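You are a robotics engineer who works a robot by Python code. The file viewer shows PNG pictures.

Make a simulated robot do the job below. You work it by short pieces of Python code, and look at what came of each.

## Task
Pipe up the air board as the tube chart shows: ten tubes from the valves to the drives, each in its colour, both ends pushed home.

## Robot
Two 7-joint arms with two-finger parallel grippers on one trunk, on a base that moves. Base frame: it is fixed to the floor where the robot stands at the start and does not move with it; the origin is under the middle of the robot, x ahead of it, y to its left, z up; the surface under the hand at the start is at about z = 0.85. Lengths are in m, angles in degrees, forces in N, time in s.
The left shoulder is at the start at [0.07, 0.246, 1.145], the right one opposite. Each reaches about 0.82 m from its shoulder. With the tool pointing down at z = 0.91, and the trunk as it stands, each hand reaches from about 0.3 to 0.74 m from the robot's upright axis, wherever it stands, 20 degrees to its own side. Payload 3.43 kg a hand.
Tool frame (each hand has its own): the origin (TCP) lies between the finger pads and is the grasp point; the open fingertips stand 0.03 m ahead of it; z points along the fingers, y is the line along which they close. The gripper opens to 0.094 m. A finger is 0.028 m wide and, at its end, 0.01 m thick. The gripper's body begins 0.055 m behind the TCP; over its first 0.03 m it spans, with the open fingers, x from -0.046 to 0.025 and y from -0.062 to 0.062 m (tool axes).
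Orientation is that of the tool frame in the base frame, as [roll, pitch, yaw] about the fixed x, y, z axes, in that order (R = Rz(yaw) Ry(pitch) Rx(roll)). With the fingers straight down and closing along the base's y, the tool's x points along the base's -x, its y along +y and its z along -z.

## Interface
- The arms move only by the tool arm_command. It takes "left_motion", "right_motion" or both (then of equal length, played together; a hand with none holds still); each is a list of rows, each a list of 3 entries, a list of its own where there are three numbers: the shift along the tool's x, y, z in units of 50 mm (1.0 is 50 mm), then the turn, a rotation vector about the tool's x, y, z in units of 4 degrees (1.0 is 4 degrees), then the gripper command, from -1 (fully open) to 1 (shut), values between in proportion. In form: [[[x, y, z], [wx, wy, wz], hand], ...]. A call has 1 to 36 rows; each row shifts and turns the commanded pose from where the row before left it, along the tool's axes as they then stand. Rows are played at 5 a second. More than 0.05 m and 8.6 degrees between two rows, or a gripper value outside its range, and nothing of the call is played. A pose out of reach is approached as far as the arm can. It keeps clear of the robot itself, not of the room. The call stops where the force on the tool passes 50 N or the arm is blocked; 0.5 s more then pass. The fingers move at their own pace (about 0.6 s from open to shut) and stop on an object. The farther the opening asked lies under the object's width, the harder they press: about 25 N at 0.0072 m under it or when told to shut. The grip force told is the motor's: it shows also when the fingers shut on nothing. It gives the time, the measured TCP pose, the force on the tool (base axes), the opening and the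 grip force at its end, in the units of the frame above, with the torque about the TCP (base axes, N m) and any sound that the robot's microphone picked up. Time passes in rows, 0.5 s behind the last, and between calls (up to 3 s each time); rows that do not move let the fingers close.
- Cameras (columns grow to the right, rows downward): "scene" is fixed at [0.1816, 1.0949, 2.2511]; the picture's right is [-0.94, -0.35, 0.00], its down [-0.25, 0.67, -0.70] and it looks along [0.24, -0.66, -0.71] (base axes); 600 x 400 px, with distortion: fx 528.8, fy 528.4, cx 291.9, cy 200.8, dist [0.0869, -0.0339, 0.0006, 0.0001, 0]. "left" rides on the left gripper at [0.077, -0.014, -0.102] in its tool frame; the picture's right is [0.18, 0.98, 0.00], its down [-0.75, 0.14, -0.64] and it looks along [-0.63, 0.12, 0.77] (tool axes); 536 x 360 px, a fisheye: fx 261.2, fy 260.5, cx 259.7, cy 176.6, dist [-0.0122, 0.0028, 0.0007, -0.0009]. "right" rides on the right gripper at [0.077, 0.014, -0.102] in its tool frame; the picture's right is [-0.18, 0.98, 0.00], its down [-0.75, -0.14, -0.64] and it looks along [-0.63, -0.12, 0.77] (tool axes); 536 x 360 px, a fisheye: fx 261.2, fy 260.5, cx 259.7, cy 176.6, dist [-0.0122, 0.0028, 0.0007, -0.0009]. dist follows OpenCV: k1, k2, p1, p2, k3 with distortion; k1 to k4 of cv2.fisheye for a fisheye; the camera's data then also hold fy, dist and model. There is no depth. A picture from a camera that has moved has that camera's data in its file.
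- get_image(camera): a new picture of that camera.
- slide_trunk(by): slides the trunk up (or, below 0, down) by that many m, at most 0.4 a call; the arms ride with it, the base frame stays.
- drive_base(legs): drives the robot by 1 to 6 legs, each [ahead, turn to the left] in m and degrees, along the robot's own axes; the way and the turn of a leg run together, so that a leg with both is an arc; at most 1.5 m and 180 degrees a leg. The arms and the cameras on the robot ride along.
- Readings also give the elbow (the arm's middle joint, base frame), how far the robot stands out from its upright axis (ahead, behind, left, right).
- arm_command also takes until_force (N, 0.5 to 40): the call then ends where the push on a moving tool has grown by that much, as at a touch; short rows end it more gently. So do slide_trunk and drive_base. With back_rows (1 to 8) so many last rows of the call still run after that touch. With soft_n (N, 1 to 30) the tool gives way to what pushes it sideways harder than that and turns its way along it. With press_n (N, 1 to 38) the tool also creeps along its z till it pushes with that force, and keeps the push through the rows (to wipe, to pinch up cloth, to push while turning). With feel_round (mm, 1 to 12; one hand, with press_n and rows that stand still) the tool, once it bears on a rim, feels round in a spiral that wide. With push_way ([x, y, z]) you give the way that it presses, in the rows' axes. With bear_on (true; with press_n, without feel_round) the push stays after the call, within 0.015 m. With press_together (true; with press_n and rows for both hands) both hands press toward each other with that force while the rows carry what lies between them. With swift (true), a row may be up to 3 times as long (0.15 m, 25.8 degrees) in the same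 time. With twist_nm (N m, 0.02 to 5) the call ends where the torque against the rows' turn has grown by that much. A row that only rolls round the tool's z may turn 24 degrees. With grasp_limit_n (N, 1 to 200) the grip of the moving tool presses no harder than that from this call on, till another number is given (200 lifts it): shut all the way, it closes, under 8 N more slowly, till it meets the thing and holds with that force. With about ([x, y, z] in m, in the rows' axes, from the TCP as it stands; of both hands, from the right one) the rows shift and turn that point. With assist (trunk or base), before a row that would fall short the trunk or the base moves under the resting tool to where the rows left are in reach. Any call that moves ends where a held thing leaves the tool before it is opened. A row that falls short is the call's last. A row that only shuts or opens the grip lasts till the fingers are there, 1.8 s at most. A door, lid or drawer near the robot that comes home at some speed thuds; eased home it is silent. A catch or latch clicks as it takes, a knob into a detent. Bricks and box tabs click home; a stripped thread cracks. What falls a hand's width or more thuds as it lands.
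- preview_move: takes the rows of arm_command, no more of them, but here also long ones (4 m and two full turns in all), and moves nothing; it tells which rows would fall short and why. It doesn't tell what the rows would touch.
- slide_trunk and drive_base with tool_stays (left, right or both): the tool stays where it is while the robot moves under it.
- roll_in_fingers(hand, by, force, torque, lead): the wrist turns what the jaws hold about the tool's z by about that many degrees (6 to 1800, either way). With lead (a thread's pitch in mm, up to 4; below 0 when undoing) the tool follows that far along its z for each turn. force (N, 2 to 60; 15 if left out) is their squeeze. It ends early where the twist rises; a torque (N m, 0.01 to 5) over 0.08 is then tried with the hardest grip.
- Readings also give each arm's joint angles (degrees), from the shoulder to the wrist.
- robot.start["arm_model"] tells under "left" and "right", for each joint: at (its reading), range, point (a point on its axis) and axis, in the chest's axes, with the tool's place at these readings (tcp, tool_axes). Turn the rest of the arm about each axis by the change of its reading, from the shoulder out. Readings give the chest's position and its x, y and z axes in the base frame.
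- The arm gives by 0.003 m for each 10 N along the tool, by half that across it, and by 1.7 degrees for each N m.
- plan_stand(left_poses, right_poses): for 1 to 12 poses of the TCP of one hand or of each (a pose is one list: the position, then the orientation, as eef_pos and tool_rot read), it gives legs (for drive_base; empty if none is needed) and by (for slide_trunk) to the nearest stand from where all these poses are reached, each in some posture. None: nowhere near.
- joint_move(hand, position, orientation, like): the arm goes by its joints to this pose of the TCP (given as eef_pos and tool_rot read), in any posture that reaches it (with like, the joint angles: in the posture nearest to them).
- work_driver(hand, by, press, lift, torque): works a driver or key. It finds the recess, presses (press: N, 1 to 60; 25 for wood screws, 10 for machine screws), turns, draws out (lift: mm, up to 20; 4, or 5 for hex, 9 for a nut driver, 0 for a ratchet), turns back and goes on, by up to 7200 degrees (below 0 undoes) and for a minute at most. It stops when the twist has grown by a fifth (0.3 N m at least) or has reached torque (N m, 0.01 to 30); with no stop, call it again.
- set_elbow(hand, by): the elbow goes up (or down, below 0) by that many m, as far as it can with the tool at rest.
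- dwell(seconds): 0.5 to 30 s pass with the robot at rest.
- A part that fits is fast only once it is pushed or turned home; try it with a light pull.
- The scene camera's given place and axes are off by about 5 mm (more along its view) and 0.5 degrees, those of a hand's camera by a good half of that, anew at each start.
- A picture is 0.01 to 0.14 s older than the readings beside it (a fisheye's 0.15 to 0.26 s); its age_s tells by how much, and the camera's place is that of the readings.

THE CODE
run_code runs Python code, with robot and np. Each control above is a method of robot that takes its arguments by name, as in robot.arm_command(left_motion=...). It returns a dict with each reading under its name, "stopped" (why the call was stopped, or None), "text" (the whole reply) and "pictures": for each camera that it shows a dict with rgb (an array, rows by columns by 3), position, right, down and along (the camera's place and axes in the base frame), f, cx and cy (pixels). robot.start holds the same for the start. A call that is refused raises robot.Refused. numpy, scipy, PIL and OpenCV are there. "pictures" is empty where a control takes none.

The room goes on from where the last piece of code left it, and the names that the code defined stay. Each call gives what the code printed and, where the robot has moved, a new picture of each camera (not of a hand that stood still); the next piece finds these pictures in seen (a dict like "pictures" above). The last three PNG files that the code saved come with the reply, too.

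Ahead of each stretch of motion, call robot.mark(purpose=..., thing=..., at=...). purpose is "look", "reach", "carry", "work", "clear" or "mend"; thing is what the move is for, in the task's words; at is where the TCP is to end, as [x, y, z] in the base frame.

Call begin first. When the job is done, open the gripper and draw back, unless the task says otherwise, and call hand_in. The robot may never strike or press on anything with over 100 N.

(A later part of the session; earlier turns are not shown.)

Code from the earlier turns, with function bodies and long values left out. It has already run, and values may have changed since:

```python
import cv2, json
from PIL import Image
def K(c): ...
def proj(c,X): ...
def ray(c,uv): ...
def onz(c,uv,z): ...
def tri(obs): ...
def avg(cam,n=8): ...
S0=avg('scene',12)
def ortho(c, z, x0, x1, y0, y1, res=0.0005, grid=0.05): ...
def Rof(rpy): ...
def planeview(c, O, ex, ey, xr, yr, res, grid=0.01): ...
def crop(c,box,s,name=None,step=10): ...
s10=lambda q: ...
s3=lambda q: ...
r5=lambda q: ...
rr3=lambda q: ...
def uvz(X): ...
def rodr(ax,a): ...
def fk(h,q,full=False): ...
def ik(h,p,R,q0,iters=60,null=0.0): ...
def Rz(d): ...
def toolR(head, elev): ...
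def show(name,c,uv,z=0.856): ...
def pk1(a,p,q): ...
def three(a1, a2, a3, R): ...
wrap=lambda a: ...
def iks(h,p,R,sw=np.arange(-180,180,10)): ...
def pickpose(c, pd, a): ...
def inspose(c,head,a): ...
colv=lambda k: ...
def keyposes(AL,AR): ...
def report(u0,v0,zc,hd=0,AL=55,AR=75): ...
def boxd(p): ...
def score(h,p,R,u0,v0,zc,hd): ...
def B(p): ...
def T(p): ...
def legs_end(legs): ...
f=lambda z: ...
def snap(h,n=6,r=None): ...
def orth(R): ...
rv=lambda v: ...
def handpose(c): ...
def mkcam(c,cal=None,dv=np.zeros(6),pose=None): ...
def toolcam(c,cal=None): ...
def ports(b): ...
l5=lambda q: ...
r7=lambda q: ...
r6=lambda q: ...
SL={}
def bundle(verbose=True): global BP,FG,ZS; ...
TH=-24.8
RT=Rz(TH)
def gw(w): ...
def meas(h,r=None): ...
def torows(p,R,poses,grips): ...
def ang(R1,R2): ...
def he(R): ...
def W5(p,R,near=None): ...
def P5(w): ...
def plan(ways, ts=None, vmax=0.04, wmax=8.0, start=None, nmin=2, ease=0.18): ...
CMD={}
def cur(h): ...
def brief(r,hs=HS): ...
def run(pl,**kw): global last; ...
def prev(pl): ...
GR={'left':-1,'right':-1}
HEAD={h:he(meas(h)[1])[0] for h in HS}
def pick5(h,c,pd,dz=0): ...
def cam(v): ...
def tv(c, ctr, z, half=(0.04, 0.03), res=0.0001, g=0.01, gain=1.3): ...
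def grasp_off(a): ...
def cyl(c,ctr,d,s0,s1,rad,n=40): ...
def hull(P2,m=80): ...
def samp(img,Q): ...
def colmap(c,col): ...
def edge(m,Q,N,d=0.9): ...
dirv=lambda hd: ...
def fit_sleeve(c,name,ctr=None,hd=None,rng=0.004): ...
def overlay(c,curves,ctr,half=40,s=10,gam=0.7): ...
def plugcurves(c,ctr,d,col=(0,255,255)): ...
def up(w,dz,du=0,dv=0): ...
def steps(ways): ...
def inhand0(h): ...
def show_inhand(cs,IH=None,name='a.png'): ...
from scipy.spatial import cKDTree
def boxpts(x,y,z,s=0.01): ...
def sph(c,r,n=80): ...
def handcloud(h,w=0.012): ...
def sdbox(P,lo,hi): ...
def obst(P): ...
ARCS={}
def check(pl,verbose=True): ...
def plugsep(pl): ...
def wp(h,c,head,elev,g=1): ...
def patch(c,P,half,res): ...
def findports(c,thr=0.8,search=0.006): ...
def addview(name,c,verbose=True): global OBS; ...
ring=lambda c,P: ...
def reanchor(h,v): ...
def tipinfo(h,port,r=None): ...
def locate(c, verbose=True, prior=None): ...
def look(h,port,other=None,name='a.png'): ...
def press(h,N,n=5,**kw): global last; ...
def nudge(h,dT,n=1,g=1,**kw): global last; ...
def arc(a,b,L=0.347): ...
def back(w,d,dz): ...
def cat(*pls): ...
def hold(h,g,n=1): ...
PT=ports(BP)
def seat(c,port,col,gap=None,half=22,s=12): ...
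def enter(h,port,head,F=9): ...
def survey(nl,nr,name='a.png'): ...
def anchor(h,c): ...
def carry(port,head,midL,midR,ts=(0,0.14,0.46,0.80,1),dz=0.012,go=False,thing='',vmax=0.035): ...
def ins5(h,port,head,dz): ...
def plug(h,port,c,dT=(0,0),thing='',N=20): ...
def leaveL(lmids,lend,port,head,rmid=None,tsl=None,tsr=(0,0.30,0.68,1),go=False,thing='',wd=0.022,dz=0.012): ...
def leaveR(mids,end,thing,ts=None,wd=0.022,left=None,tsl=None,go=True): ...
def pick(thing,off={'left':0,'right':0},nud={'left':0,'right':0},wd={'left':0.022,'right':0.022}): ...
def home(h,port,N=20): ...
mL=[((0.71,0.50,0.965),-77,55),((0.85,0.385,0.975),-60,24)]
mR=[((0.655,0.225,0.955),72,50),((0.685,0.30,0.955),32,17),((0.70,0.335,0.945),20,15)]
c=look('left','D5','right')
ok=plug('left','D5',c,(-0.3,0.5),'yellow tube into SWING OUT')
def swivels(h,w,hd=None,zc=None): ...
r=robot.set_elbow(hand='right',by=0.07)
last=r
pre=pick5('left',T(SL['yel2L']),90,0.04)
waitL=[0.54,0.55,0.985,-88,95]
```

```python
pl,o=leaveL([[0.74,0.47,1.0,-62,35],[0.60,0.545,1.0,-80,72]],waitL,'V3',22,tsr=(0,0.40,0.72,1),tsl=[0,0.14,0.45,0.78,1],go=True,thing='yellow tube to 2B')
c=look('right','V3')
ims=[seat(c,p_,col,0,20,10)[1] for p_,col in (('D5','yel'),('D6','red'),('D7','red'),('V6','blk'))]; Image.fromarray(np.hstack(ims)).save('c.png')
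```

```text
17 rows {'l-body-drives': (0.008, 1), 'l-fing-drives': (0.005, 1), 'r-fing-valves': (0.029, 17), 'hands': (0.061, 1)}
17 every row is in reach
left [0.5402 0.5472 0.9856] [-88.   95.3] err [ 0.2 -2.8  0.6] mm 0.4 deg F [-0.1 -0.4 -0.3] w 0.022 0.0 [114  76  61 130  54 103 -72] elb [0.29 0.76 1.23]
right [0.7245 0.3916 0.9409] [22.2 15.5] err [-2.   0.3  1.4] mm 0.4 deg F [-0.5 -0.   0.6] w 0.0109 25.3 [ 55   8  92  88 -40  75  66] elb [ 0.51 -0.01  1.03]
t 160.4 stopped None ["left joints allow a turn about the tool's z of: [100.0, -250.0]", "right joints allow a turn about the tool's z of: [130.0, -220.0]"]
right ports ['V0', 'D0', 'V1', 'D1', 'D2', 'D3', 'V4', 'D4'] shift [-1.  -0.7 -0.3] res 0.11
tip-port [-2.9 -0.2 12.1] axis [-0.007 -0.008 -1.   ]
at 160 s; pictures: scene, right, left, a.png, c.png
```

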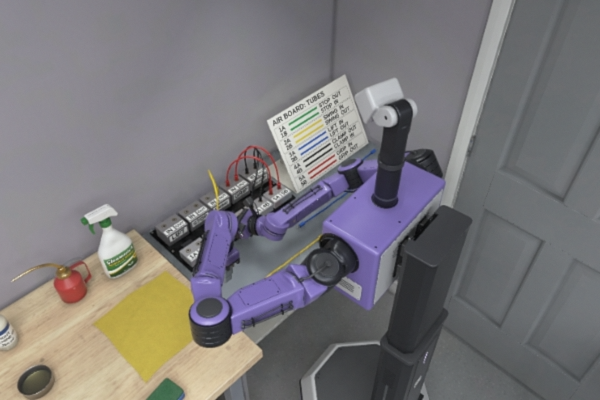

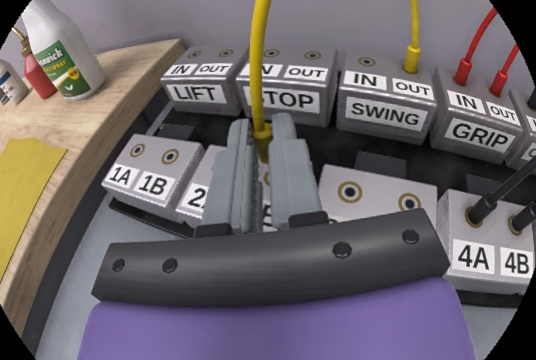

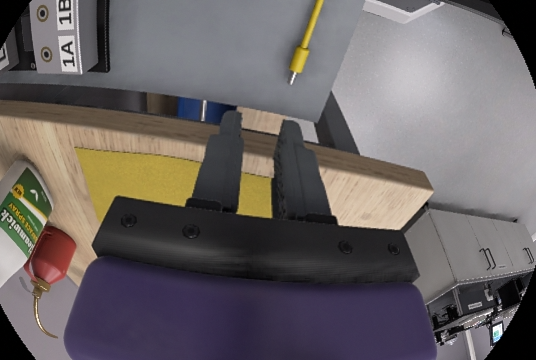

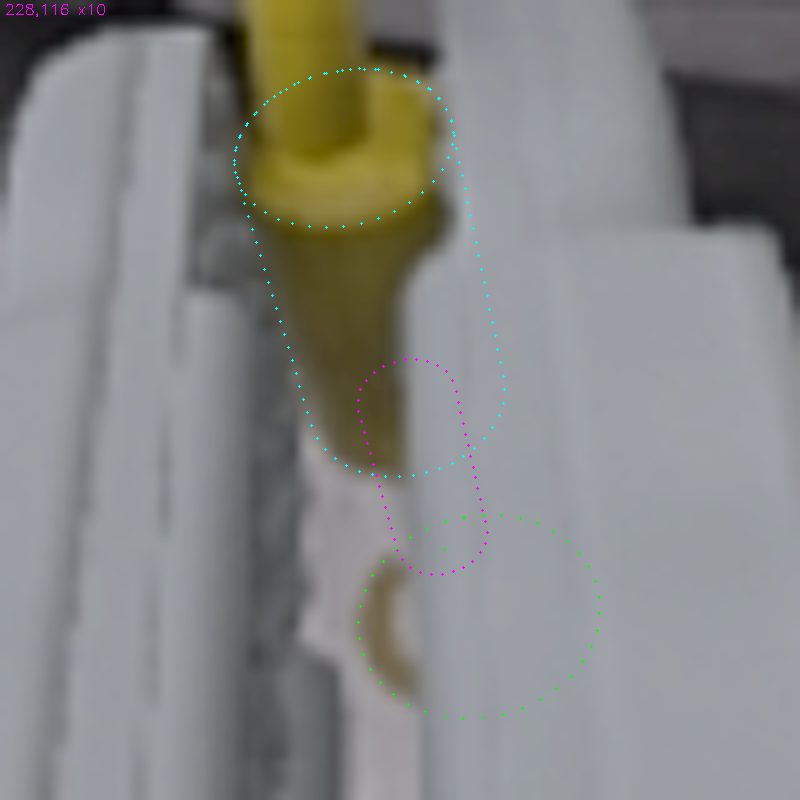

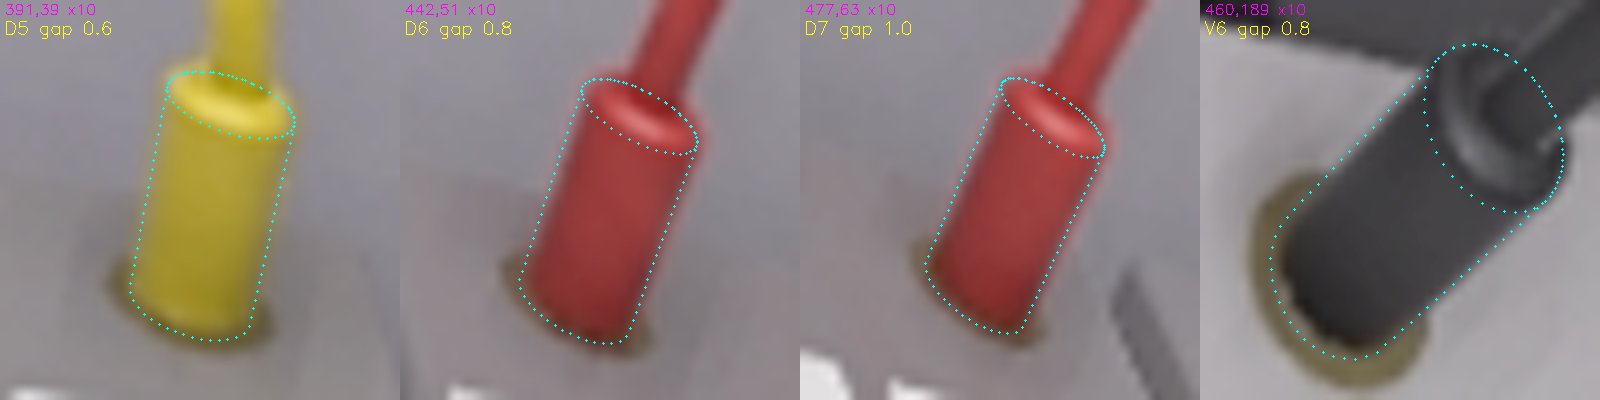

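```python
ok=plug('right','V3',c,(0,0),'yellow tube into 2B'); print(ok)
if ok:
    ARCS['2B']=arc('D5','V3')
    preR=pick5('right',T(SL['yel2R']),-90,0.04); preL=pick5('left',T(SL['yel2L']),90,0.04); w0=list(W5(*cur('left'),HEAD['left']))+[GR['left']]
    pl,o=leaveR([[0.61,0.29,0.96,52,45],[0.52,0.19,0.945,85,95]],preR,'second yellow tube',wd=0.022,left=[w0,preL+[gw(0.022)]],tsl=[0,0.5,1])
    survey('yel2L','yel2R')
```

```text
right [0.7271 0.3909 0.9245] [22.1 14.9]  F [-0.6 -1.3 -0.2] w 0.0109 25.1 [ 54   8  91  86 -43  74  69] elb [ 0.51 -0.01  1.02]
t 162.4 stopped stopped in row 6 (right hand): the force on the tool changed by as much as was asked; the commanded pose now lies on the row's line, as far along as the tool got ["right joints allow a turn about the tool's z of: [130.0, -220.0]", "stopped in row 6 (right hand): the force on the tool changed by as much as was asked; the commanded pose now lies on the row's line, as far along as the tool got"]
entered [ 0.6  0.2 -6.2]
NOT IN
False
at 162 s; pictures: scene, right
```

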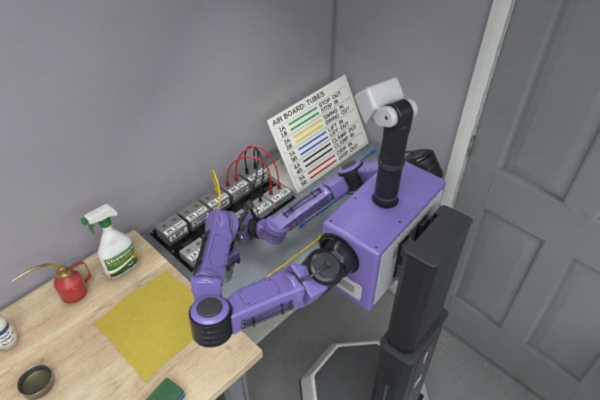

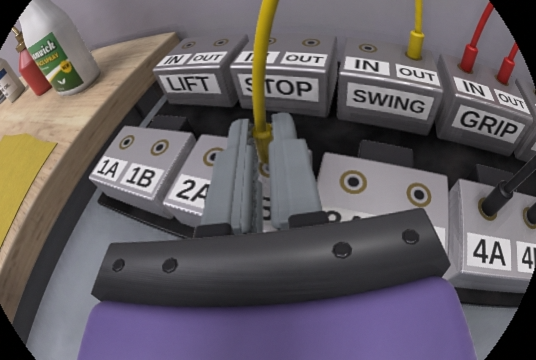

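```python
c=look('right','V3')
```

```text
right ports ['V0', 'D0', 'V1', 'D1', 'D3', 'V4', 'D4', 'V5'] shift [-0.   0.6 -2.4] res 0.13
tip-port [ 0.5  0.3 -5.6] axis [ 0.004 -0.002 -1.   ]
at 162 s; pictures: a.png
```

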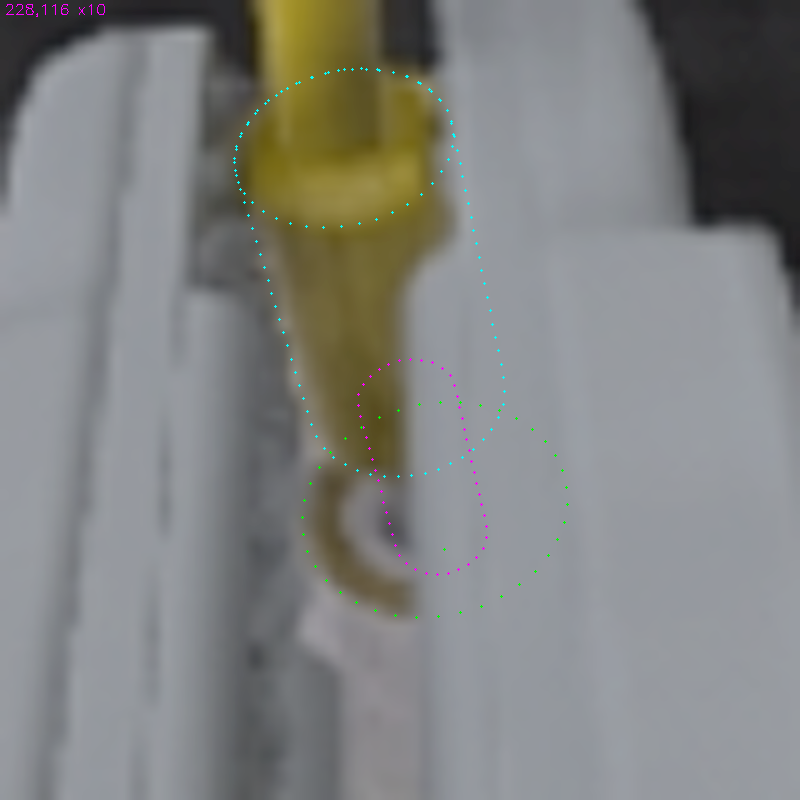

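```python
def plug(h,port,c,dT=(0,0),thing='',N=20):
    head=HEAD[h]; CMD[h]=(c['P']+B((dT[0],dT[1],0))*1e-3,c['R'].copy())
    robot.mark(purpose='work',thing=thing,at=[float(x) for x in B(ins5(h,port,head,-0.015)[:3])])
    r=enter(h,port,head,10); k=locate(snap(h,2),False); ctr,d=inhand0(h); e=T(k['P']+k['R']@(ctr+0.027*d)-PT[port]); print('entered',(e*1000).round(1))
    if e[2]>-0.004: print('NOT IN'); return False
    return home(h,port,N)
ok=home('right','V3'); print(ok)
if ok:
    ARCS['2B']=arc('D5','V3')
    preR=pick5('right',T(SL['yel2R']),-90,0.04); preL=pick5('left',T(SL['yel2L']),90,0.04); w0=list(W5(*cur('left'),HEAD['left']))+[GR['left']]
    pl,o=leaveR([[0.61,0.29,0.96,52,45],[0.52,0.19,0.945,85,95]],preR,'second yellow tube',wd=0.022,left=[w0,preL+[gw(0.022)]],tsl=[0,0.5,1],go=False)
```

```text
right [0.7276 0.3913 0.9122] [21.6 14.1]  F [ 0.3 -4.8  9.9] w 0.0109 24.4 [ 53   7  90  84 -45  73  72] elb [ 0.5  -0.    1.02]
t 164.0 stopped None ["right joints allow a turn about the tool's z of: [120.0, -220.0]", 'heard: snap']
snap True depth -13.5
right [0.7279 0.3913 0.9136] [21.8 15.4]  F [-1.4 -4.2 -6.7] w 0.0109 25.2 [ 53   7  90  85 -43  73  70] elb [ 0.5  -0.    1.02]
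t 165.1 stopped None ["right joints allow a turn about the tool's z of: [130.0, -220.0]"]
pull -6.7 depth -15.1
True
19 rows {'r-body-valves': (0.022, 1), 'r-fing-valves': (0.006, 1), 'r-arc-2B': (0.009, 1), 'hands': (0.079, 19)}
19 every row is in reach
at 165 s; pictures: scene, right
```

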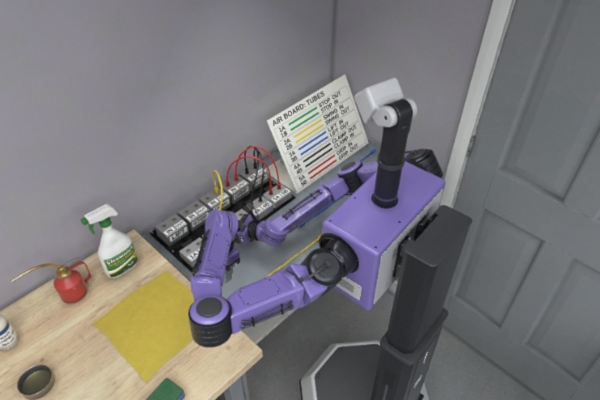

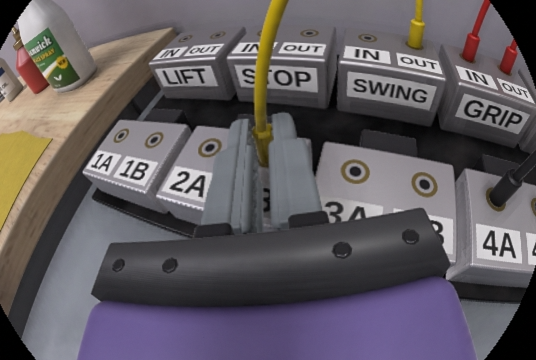

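```python
pl,o=leaveR([[0.61,0.29,0.96,52,45],[0.52,0.19,0.945,85,95]],preR,'second yellow tube',wd=0.022,left=[w0,preL+[gw(0.022)]],tsl=[0,0.5,1])
survey('yel2L','yel2R')
```

```text
19 rows {'r-body-valves': (0.022, 1), 'r-fing-valves': (0.006, 1), 'r-arc-2B': (0.009, 1), 'hands': (0.079, 19)}
19 every row is in reach
left [0.5106 0.5142 0.9226] [-90.  110.2] err [-0.2 -1.8 -0.4] mm 0.6 deg F [-0.1  0.6 -1.1] w 0.022 0.1 [107  60  54 134  39 106 -53] elb [0.37 0.73 1.22]
right [0.4994 0.1721 0.9223] [ 90.1 105. ] err [ 1.9  1.9 -0.3] mm 0.3 deg F [-0.2 -0.7  0.1] w 0.0224 0.1 [ 97  26  68 126  55 104 -18] elb [ 0.55 -0.09  1.22]
t 170.8 stopped None ["left joints allow a turn about the tool's z of: [130.0, -280.0]", "right joints allow a turn about the tool's z of: [240.0, -160.0]"]
yel2L [0.5125 0.5291 0.8556] 87.7 score 6.3 moved [1.7 0.  0. ] pose-cmd [-0.2 -1.2 -0.9]
yel2R [0.4967 0.1589 0.8556] -91.3 score 6.2 moved [-0.7 -0.3  0. ] pose-cmd [ 0.8  1.5 -0.8]
at 171 s; pictures: scene, right, left, a.png
```

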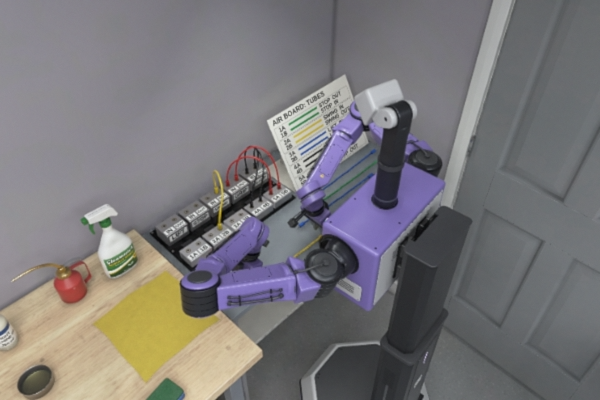

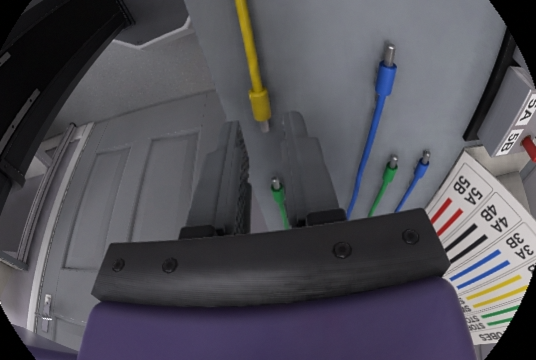

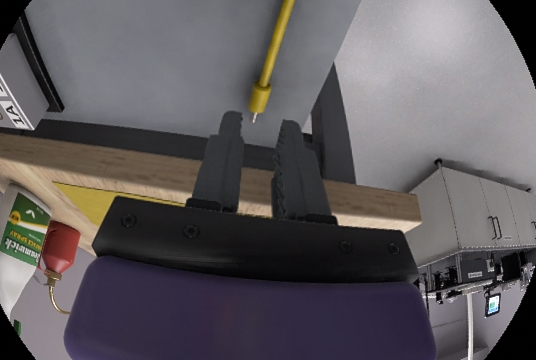

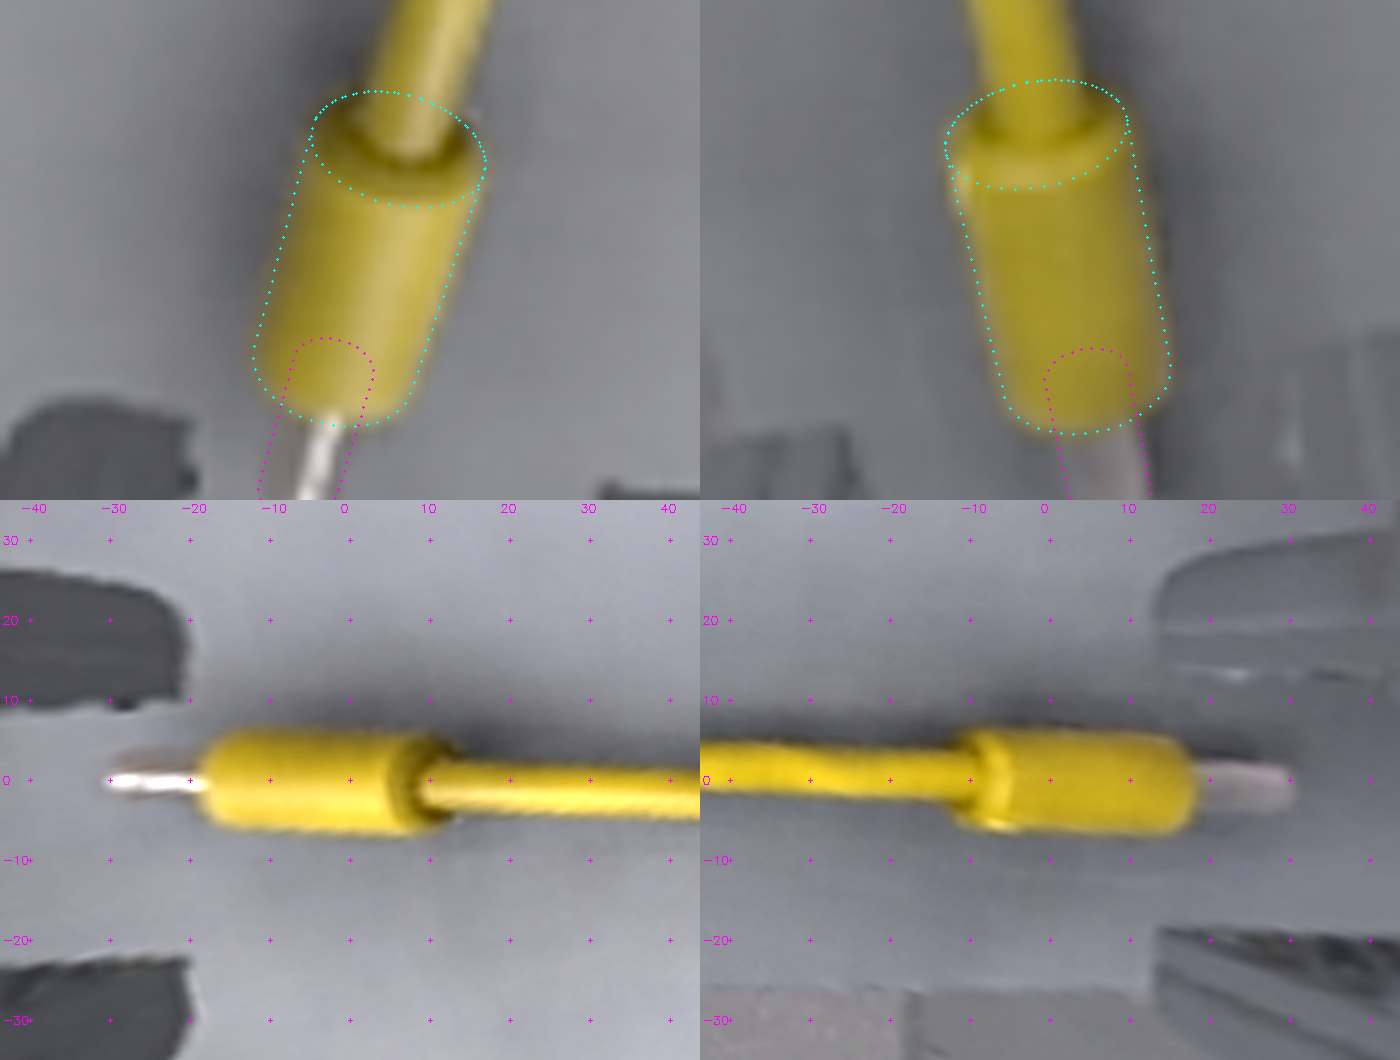

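```python
ok=pick('second yellow tube'); print(ok)
show_inhand([snap('left',4),snap('right',4)])
mL=[((0.665,0.535,0.98),-78,58),((0.85,0.445,0.995),-64,25)]; mR=[((0.60,0.25,0.965),72,50),((0.67,0.35,0.965),35,17),((0.695,0.395,0.95),24,15)]
pl,o=carry('D4',-58,mL,mR)
```

```text
left [0.5109 0.5171 0.884 ] [-92.4 110.2] err [-1.1  1.4  1.5] mm 0.4 deg F [-0.8  0.2  0.1] w 0.022 0.2 [102  58  52 131  37 100 -52] elb [0.38 0.72 1.21]
right [0.4978 0.171  0.8829] [ 88.6 104.6] err [0.8 0.8 0.3] mm 0.4 deg F [-0.6 -0.9  2.3] w 0.0224 0.0 [ 92  25  65 123  52 100 -15] elb [ 0.55 -0.09  1.19]
t 172.3 stopped None ["left joints allow a turn about the tool's z of: [140.0, -290.0]", "right joints allow a turn about the tool's z of: [240.0, -170.0]"]
left [0.5109 0.5172 0.8837] [-92.4 110.2] err [-1.1  1.5  1.2] mm 0.4 deg F [ 0.5 -0.4  0. ] w 0.0109 25.0 [102  58  52 131  37 100 -52] elb [0.38 0.72 1.21]
right [0.4979 0.1711 0.8829] [ 88.5 104.6] err [1.  0.9 0.3] mm 0.4 deg F [ 0.5 -0.6  4.4] w 0.0111 25.2 [ 92  25  65 123  51 100 -15] elb [ 0.55 -0.09  1.19]
t 173.1 stopped None ["left joints allow a turn about the tool's z of: [140.0, -290.0]", "right joints allow a turn about the tool's z of: [240.0, -170.0]"]
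True
21 rows {'l-body-bottle': (0.004, 16), 'l-fing-table': (0.013, 1), 'l-fing-drives': (0.029, 21), 'l-arc-2B': (0.009, 21), 'r-fing-table': (0.012, 1), 'hands': (0.067, 21)}
sep [0.347, 0.343, 0.337, 0.33, 0.322, 0.314, 0.305, 0.296, 0.286, 0.274, 0.262, 0.249, 0.238, 0.228, 0.22, 0.212, 0.2, 0.192, 0.19, 0.191, 0.193]
21 every row is in reach
at 173 s; pictures: scene, right, left, a.png
```

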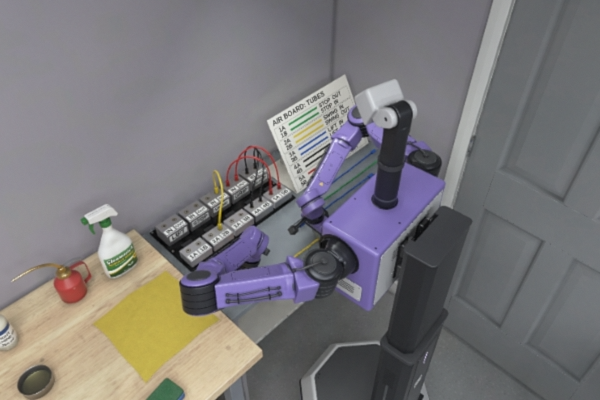

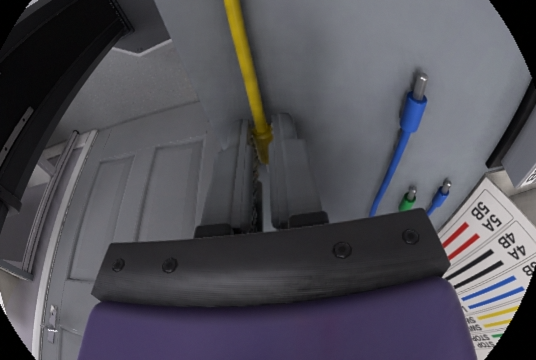

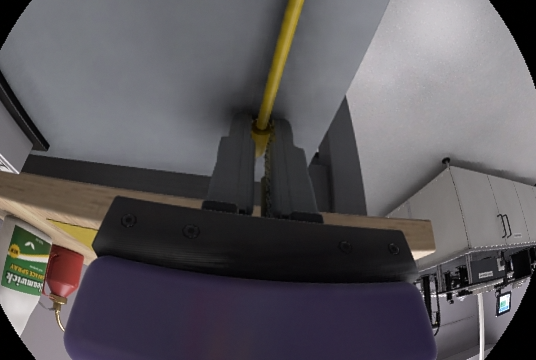

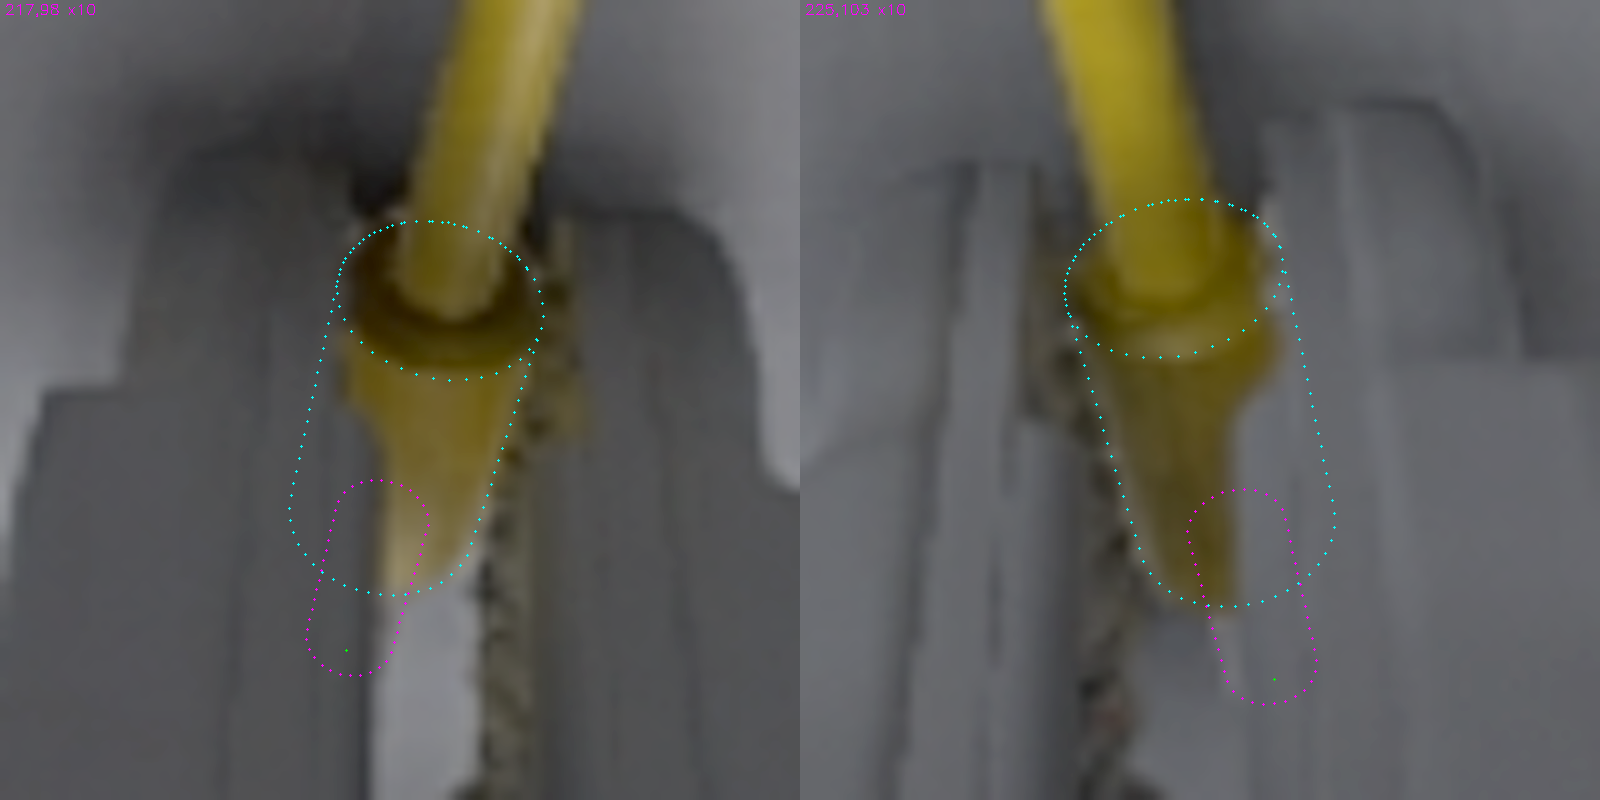

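```python
cs=mkcam(S0); cR=c; cL1=cam('L1'); cR0=cam('R0'); cL2=cam('L2')
def wire(cm,curves,ctr,half,s):
    H,Wd=cm['rgb'].shape[:2]; x0,y0=int(np.clip(ctr[0]-half,0,Wd-2*half)),int(np.clip(ctr[1]-half,0,H-2*half))
    im=cv2.resize(cm['rgb'][y0:y0+2*half,x0:x0+2*half],None,fx=s,fy=s,interpolation=cv2.INTER_CUBIC)
    for Q,col in curves:
        q=((proj(cm,Q@RT.T)-[x0,y0]+0.5)*s).astype(np.int32); cv2.polylines(im,[q],False,col,1)
    return im
t=np.linspace(0,2*np.pi,40)
def ell(u,v,z,a,b): return np.c_[u+a*np.cos(t),v+b*np.sin(t),np.full(40,z)]
def showbottle(u,v,a,b):
    cu=[(ell(u,v,0.905,a,b),(255,0,0)),(ell(u,v,1.0,a,b),(0,0,255)),(ell(u,v,1.09,0.016,0.016),(255,0,255)),(np.array([[u,v,0.905],[u,v,1.16]]),(0,200,0))]
    ims=[wire(cm,cu,proj(cm,B((u,v,1.02)))[0],hf,s) for cm,hf,s in ((cs,50,8),(cR,80,5),(cR0,50,8),(cL2,100,4))]
    Image.fromarray(np.vstack([np.hstack(ims[:2]),np.hstack(ims[2:])])).save('a.png')
print(T(tri([(cs,s3((305,635))),(cR0,r5((1080,1405)))])[0]),T(tri([(cs,s3((316,668))),(cR0,r5((1063,1338))),(cL2,s3((203,912)))])[0]))
showbottle(0.845,0.722,0.026,0.046)
```

```text
[0.83750375 0.72670562 1.15672879] [0.8332318  0.72860833 1.1150004 ]
at 173 s; pictures: a.png
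```

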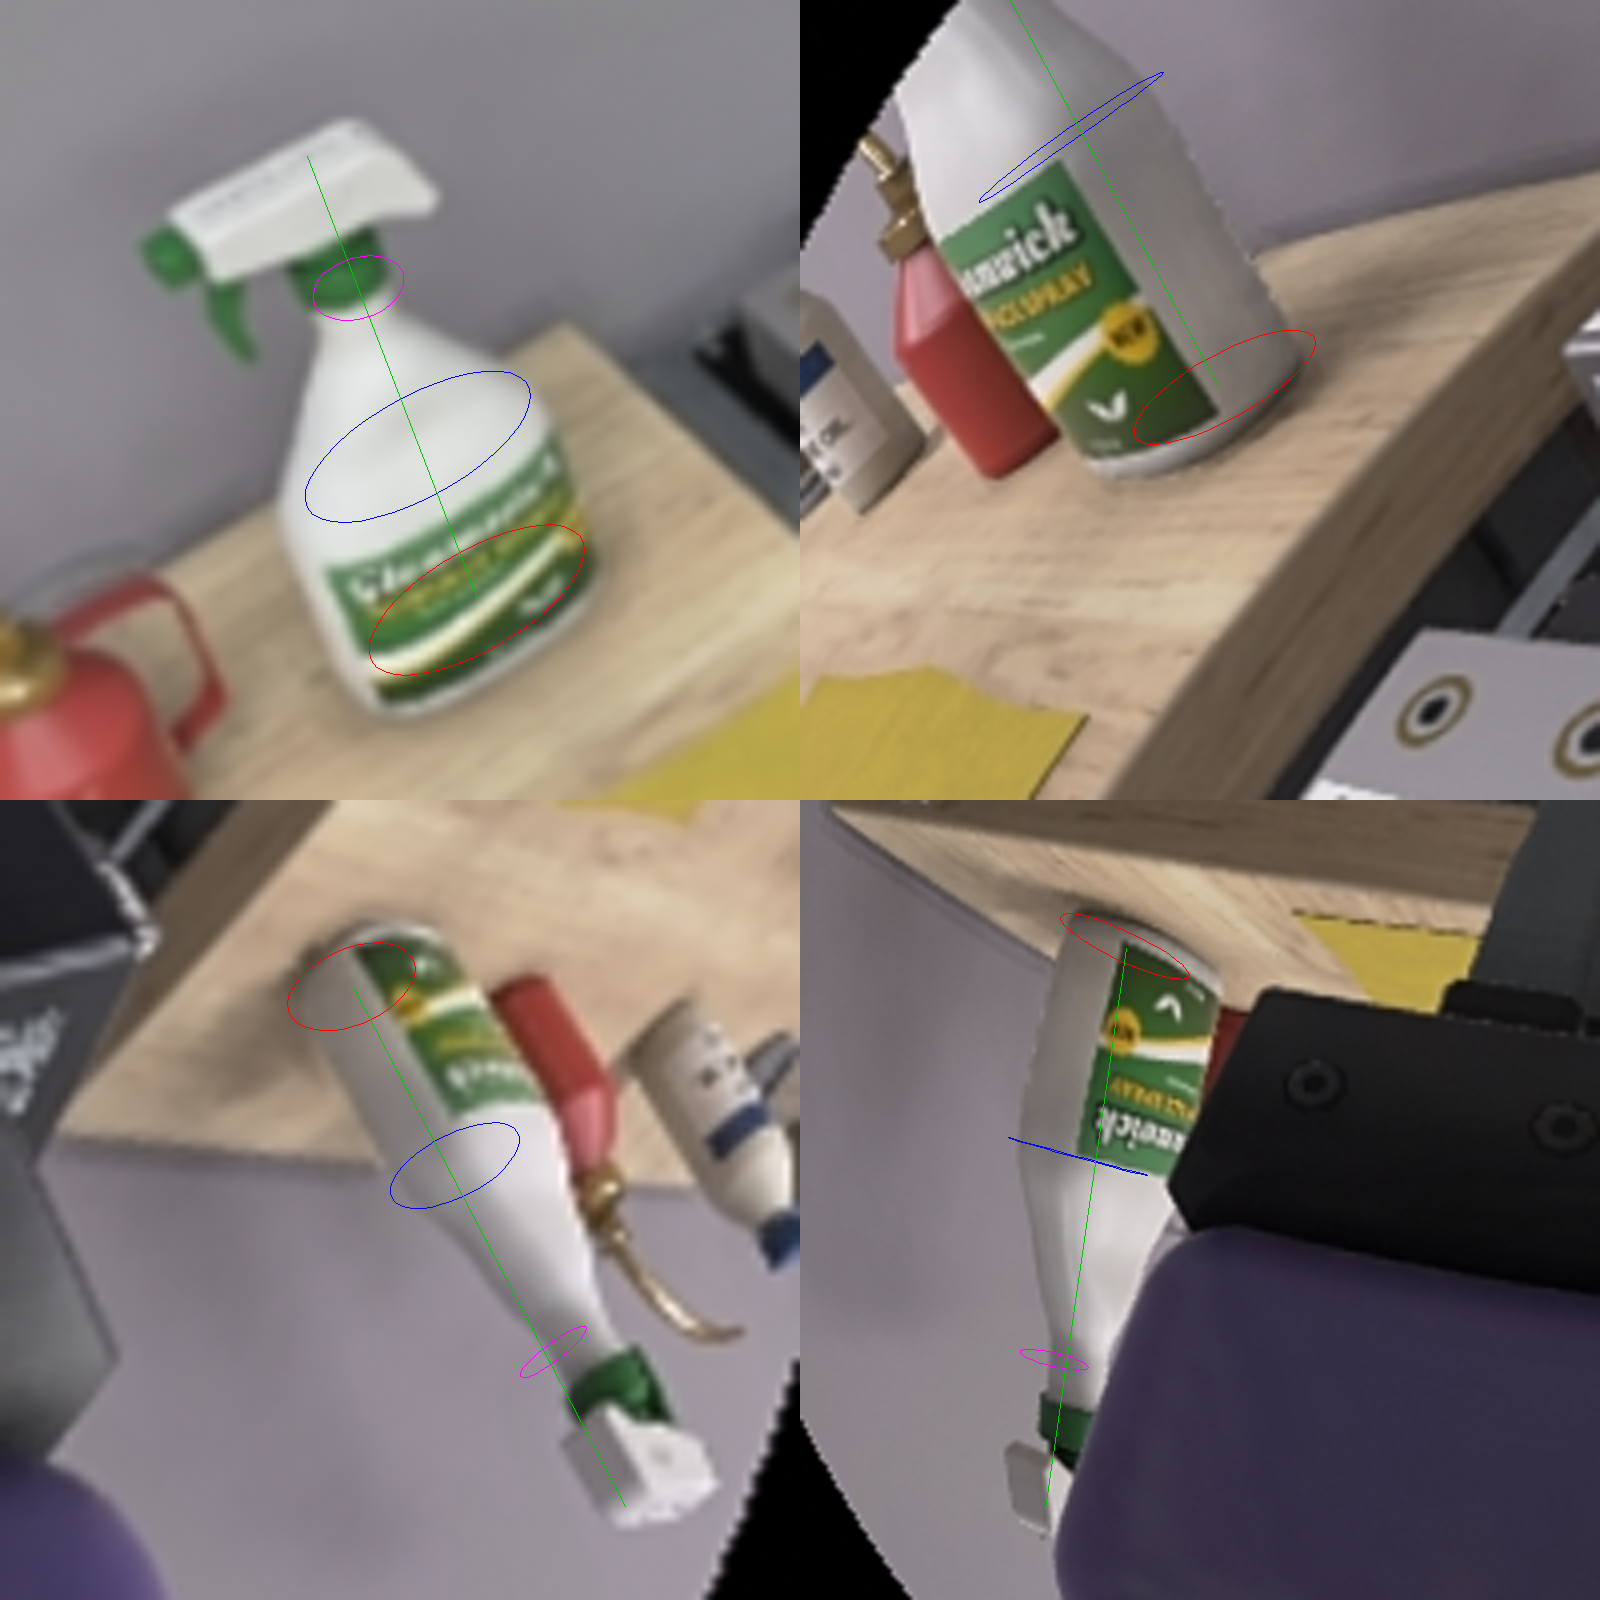

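```python
def bottlecloud():
    P=[]
    for z in np.arange(0.90,1.125,0.008):
        f=np.clip((z-1.005)/0.085,0,1); P.append(ell(0.835,0.727,z,0.033*(1-f)+0.018*f,0.054*(1-f)+0.018*f))
    P.append(boxpts((0.82,0.852),(0.688,0.80),(1.115,1.162),0.006)); return np.vstack(P)
BT=cKDTree(bottlecloud())
_ob=obst
def obst(P):
    o=_ob(P); o['bottle']=BT.query(P)[0]; return o
def clear1(h,w,arcs):
    p,R=P5(w); f,b=handcloud(h,0.02); C=(np.vstack([f,b])@R.T+p)@RT; t_=cKDTree(C)
    o={k:round(float(t_.query(a)[0].min()-0.003),3) for k,a in arcs.items()}; ob=obst(C); o['bottle']=round(float(ob['bottle'].min()),3); o['bench']=round(float(ob['bench'].min()),3); return o
A_all={'2B':arc('D5','V3'),'2A':arc('D4','V2'),'1A':arc('D3','V0'),'1B':arc('D2','V1'),'3B':arc('D1','V5')}
for port,ks in (('D4',['2B']),('D3',['2A']),('D2',['1A']),('D1',['1A','1B']),('D0',['1A','3B'])):
    for hd in (-25,-35,-45,-55,-62):
        print(port,hd,clear1('left',ins5('left',port,hd,-0.015),{k:A_all[k] for k in ks}),clear1('left',ins5('left',port,hd,0.015),{})['bottle'])
```

```text
D4 -25 {'2B': -0.001, 'bottle': 0.214, 'bench': 0.142} 0.214
D4 -35 {'2B': 0.0, 'bottle': 0.182, 'bench': 0.116} 0.184
D4 -45 {'2B': -0.001, 'bottle': 0.148, 'bench': 0.095} 0.15
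D4 -55 {'2B': 0.008, 'bottle': 0.116, 'bench': 0.079} 0.119
D4 -62 {'2B': 0.02, 'bottle': 0.097, 'bench': 0.071} 0.1
D3 -25 {'2A': 0.001, 'bottle': 0.164, 'bench': 0.099} 0.164
D3 -35 {'2A': -0.0, 'bottle': 0.138, 'bench': 0.077} 0.14
D3 -45 {'2A': -0.0, 'bottle': 0.102, 'bench': 0.061} 0.105
D3 -55 {'2A': 0.014, 'bottle': 0.069, 'bench': 0.051} 0.072
D3 -62 {'2A': 0.025, 'bottle': 0.048, 'bench': 0.047} 0.052
D2 -25 {'1A': -0.001, 'bottle': 0.125, 'bench': 0.066} 0.125
D2 -35 {'1A': -0.001, 'bottle': 0.102, 'bench': 0.054} 0.102
D2 -45 {'1A': -0.0, 'bottle': 0.069, 'bench': 0.046} 0.072
D2 -55 {'1A': 0.001, 'bottle': 0.034, 'bench': 0.039} 0.039
D2 -62 {'1A': 0.001, 'bottle': 0.011, 'bench': 0.034} 0.018
D1 -25 {'1A': -0.002, '1B': 0.001, 'bottle': 0.077, 'bench': 0.031} 0.077
D1 -35 {'1A': 0.002, '1B': 0.008, 'bottle': 0.054, 'bench': 0.026} 0.054
D1 -45 {'1A': -0.001, '1B': 0.024, 'bottle': 0.034, 'bench': 0.018} 0.034
D1 -55 {'1A': 0.015, '1B': 0.034, 'bottle': 0.001, 'bench': 0.014} 0.006
D1 -62 {'1A': 0.026, '1B': 0.037, 'bottle': 0.002, 'bench': 0.013} 0.003
D0 -25 {'1A': 0.002, '3B': 0.018, 'bottle': 0.039, 'bench': 0.009} 0.039
D0 -35 {'1A': 0.01, '3B': 0.02, 'bottle': 0.018, 'bench': 0.009} 0.018
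D0 -45 {'1A': 0.027, '3B': 0.022, 'bottle': 0.002, 'bench': 0.009} 0.001
D0 -55 {'1A': 0.04, '3B': 0.025, 'bottle': 0.001, 'bench': 0.009} 0.002
D0 -62 {'1A': 0.05, '3B': 0.028, 'bottle': 0.001, 'bench': 0.009} 0.002
at 173 s; pictures: none, as the robot has not moved
```

```python
mL=[((0.655,0.53,0.97),-74,58),((0.82,0.44,0.98),-58,24)]
pl,o=carry('D4',-57,mL,mR); print(o['l-body-bottle'])
if o['l-body-bottle'][0]>0.04 and o['hands'][0]>0.035:
    robot.mark(purpose='carry',thing='second yellow tube',at=[float(x) for x in pl['left']['poses'][-1][0]]); run(pl)
    c=look('left','D4','right'); crop(snap('scene'),(90,130,300,300),6,'c.png');
```

```text
21 rows {'l-fing-table': (0.013, 1), 'l-fing-drives': (0.029, 21), 'l-arc-2B': (0.008, 21), 'r-fing-table': (0.012, 1), 'hands': (0.064, 21)}
sep [0.347, 0.343, 0.337, 0.329, 0.32, 0.31, 0.3, 0.29, 0.279, 0.266, 0.251, 0.236, 0.22, 0.205, 0.192, 0.18, 0.173, 0.172, 0.178, 0.187, 0.193]
21 every row is in reach
(0.083, 15)
left [0.8671 0.3709 0.9596] [-57.1  21.7] err [-0.2 -0.5 -2.3] mm 0.4 deg F [0.1 0.  0.2] w 0.0109 24.6 [ 71  32  94  60 140  38 -91] elb [0.46 0.62 1.12]
right [0.6709 0.3834 0.9605] [24.  15.2] err [ 0.6 -0.7 -0.5] mm 0.3 deg F [-0.5  0.1 -0.1] w 0.0111 24.6 [ 44  11  99 102 -48  80  54] elb [ 0.48 -0.03  1.  ]
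t 177.9 stopped None ["left joints allow a turn about the tool's z of: [90.0, -270.0]", "right joints allow a turn about the tool's z of: [140.0, -260.0]"]
left ports [] shift [0. 0. 0.] res None
tip-port [-1.5 -0.3  9.8] axis [-0.019  0.023 -1.   ]
right ports ['V0', 'D0', 'V1', 'D3', 'V4', 'D4', 'V5'] shift [-0.4 -0.  -0.7] res 0.18
at 179 s; pictures: scene, right, left, a.png, c.png
```

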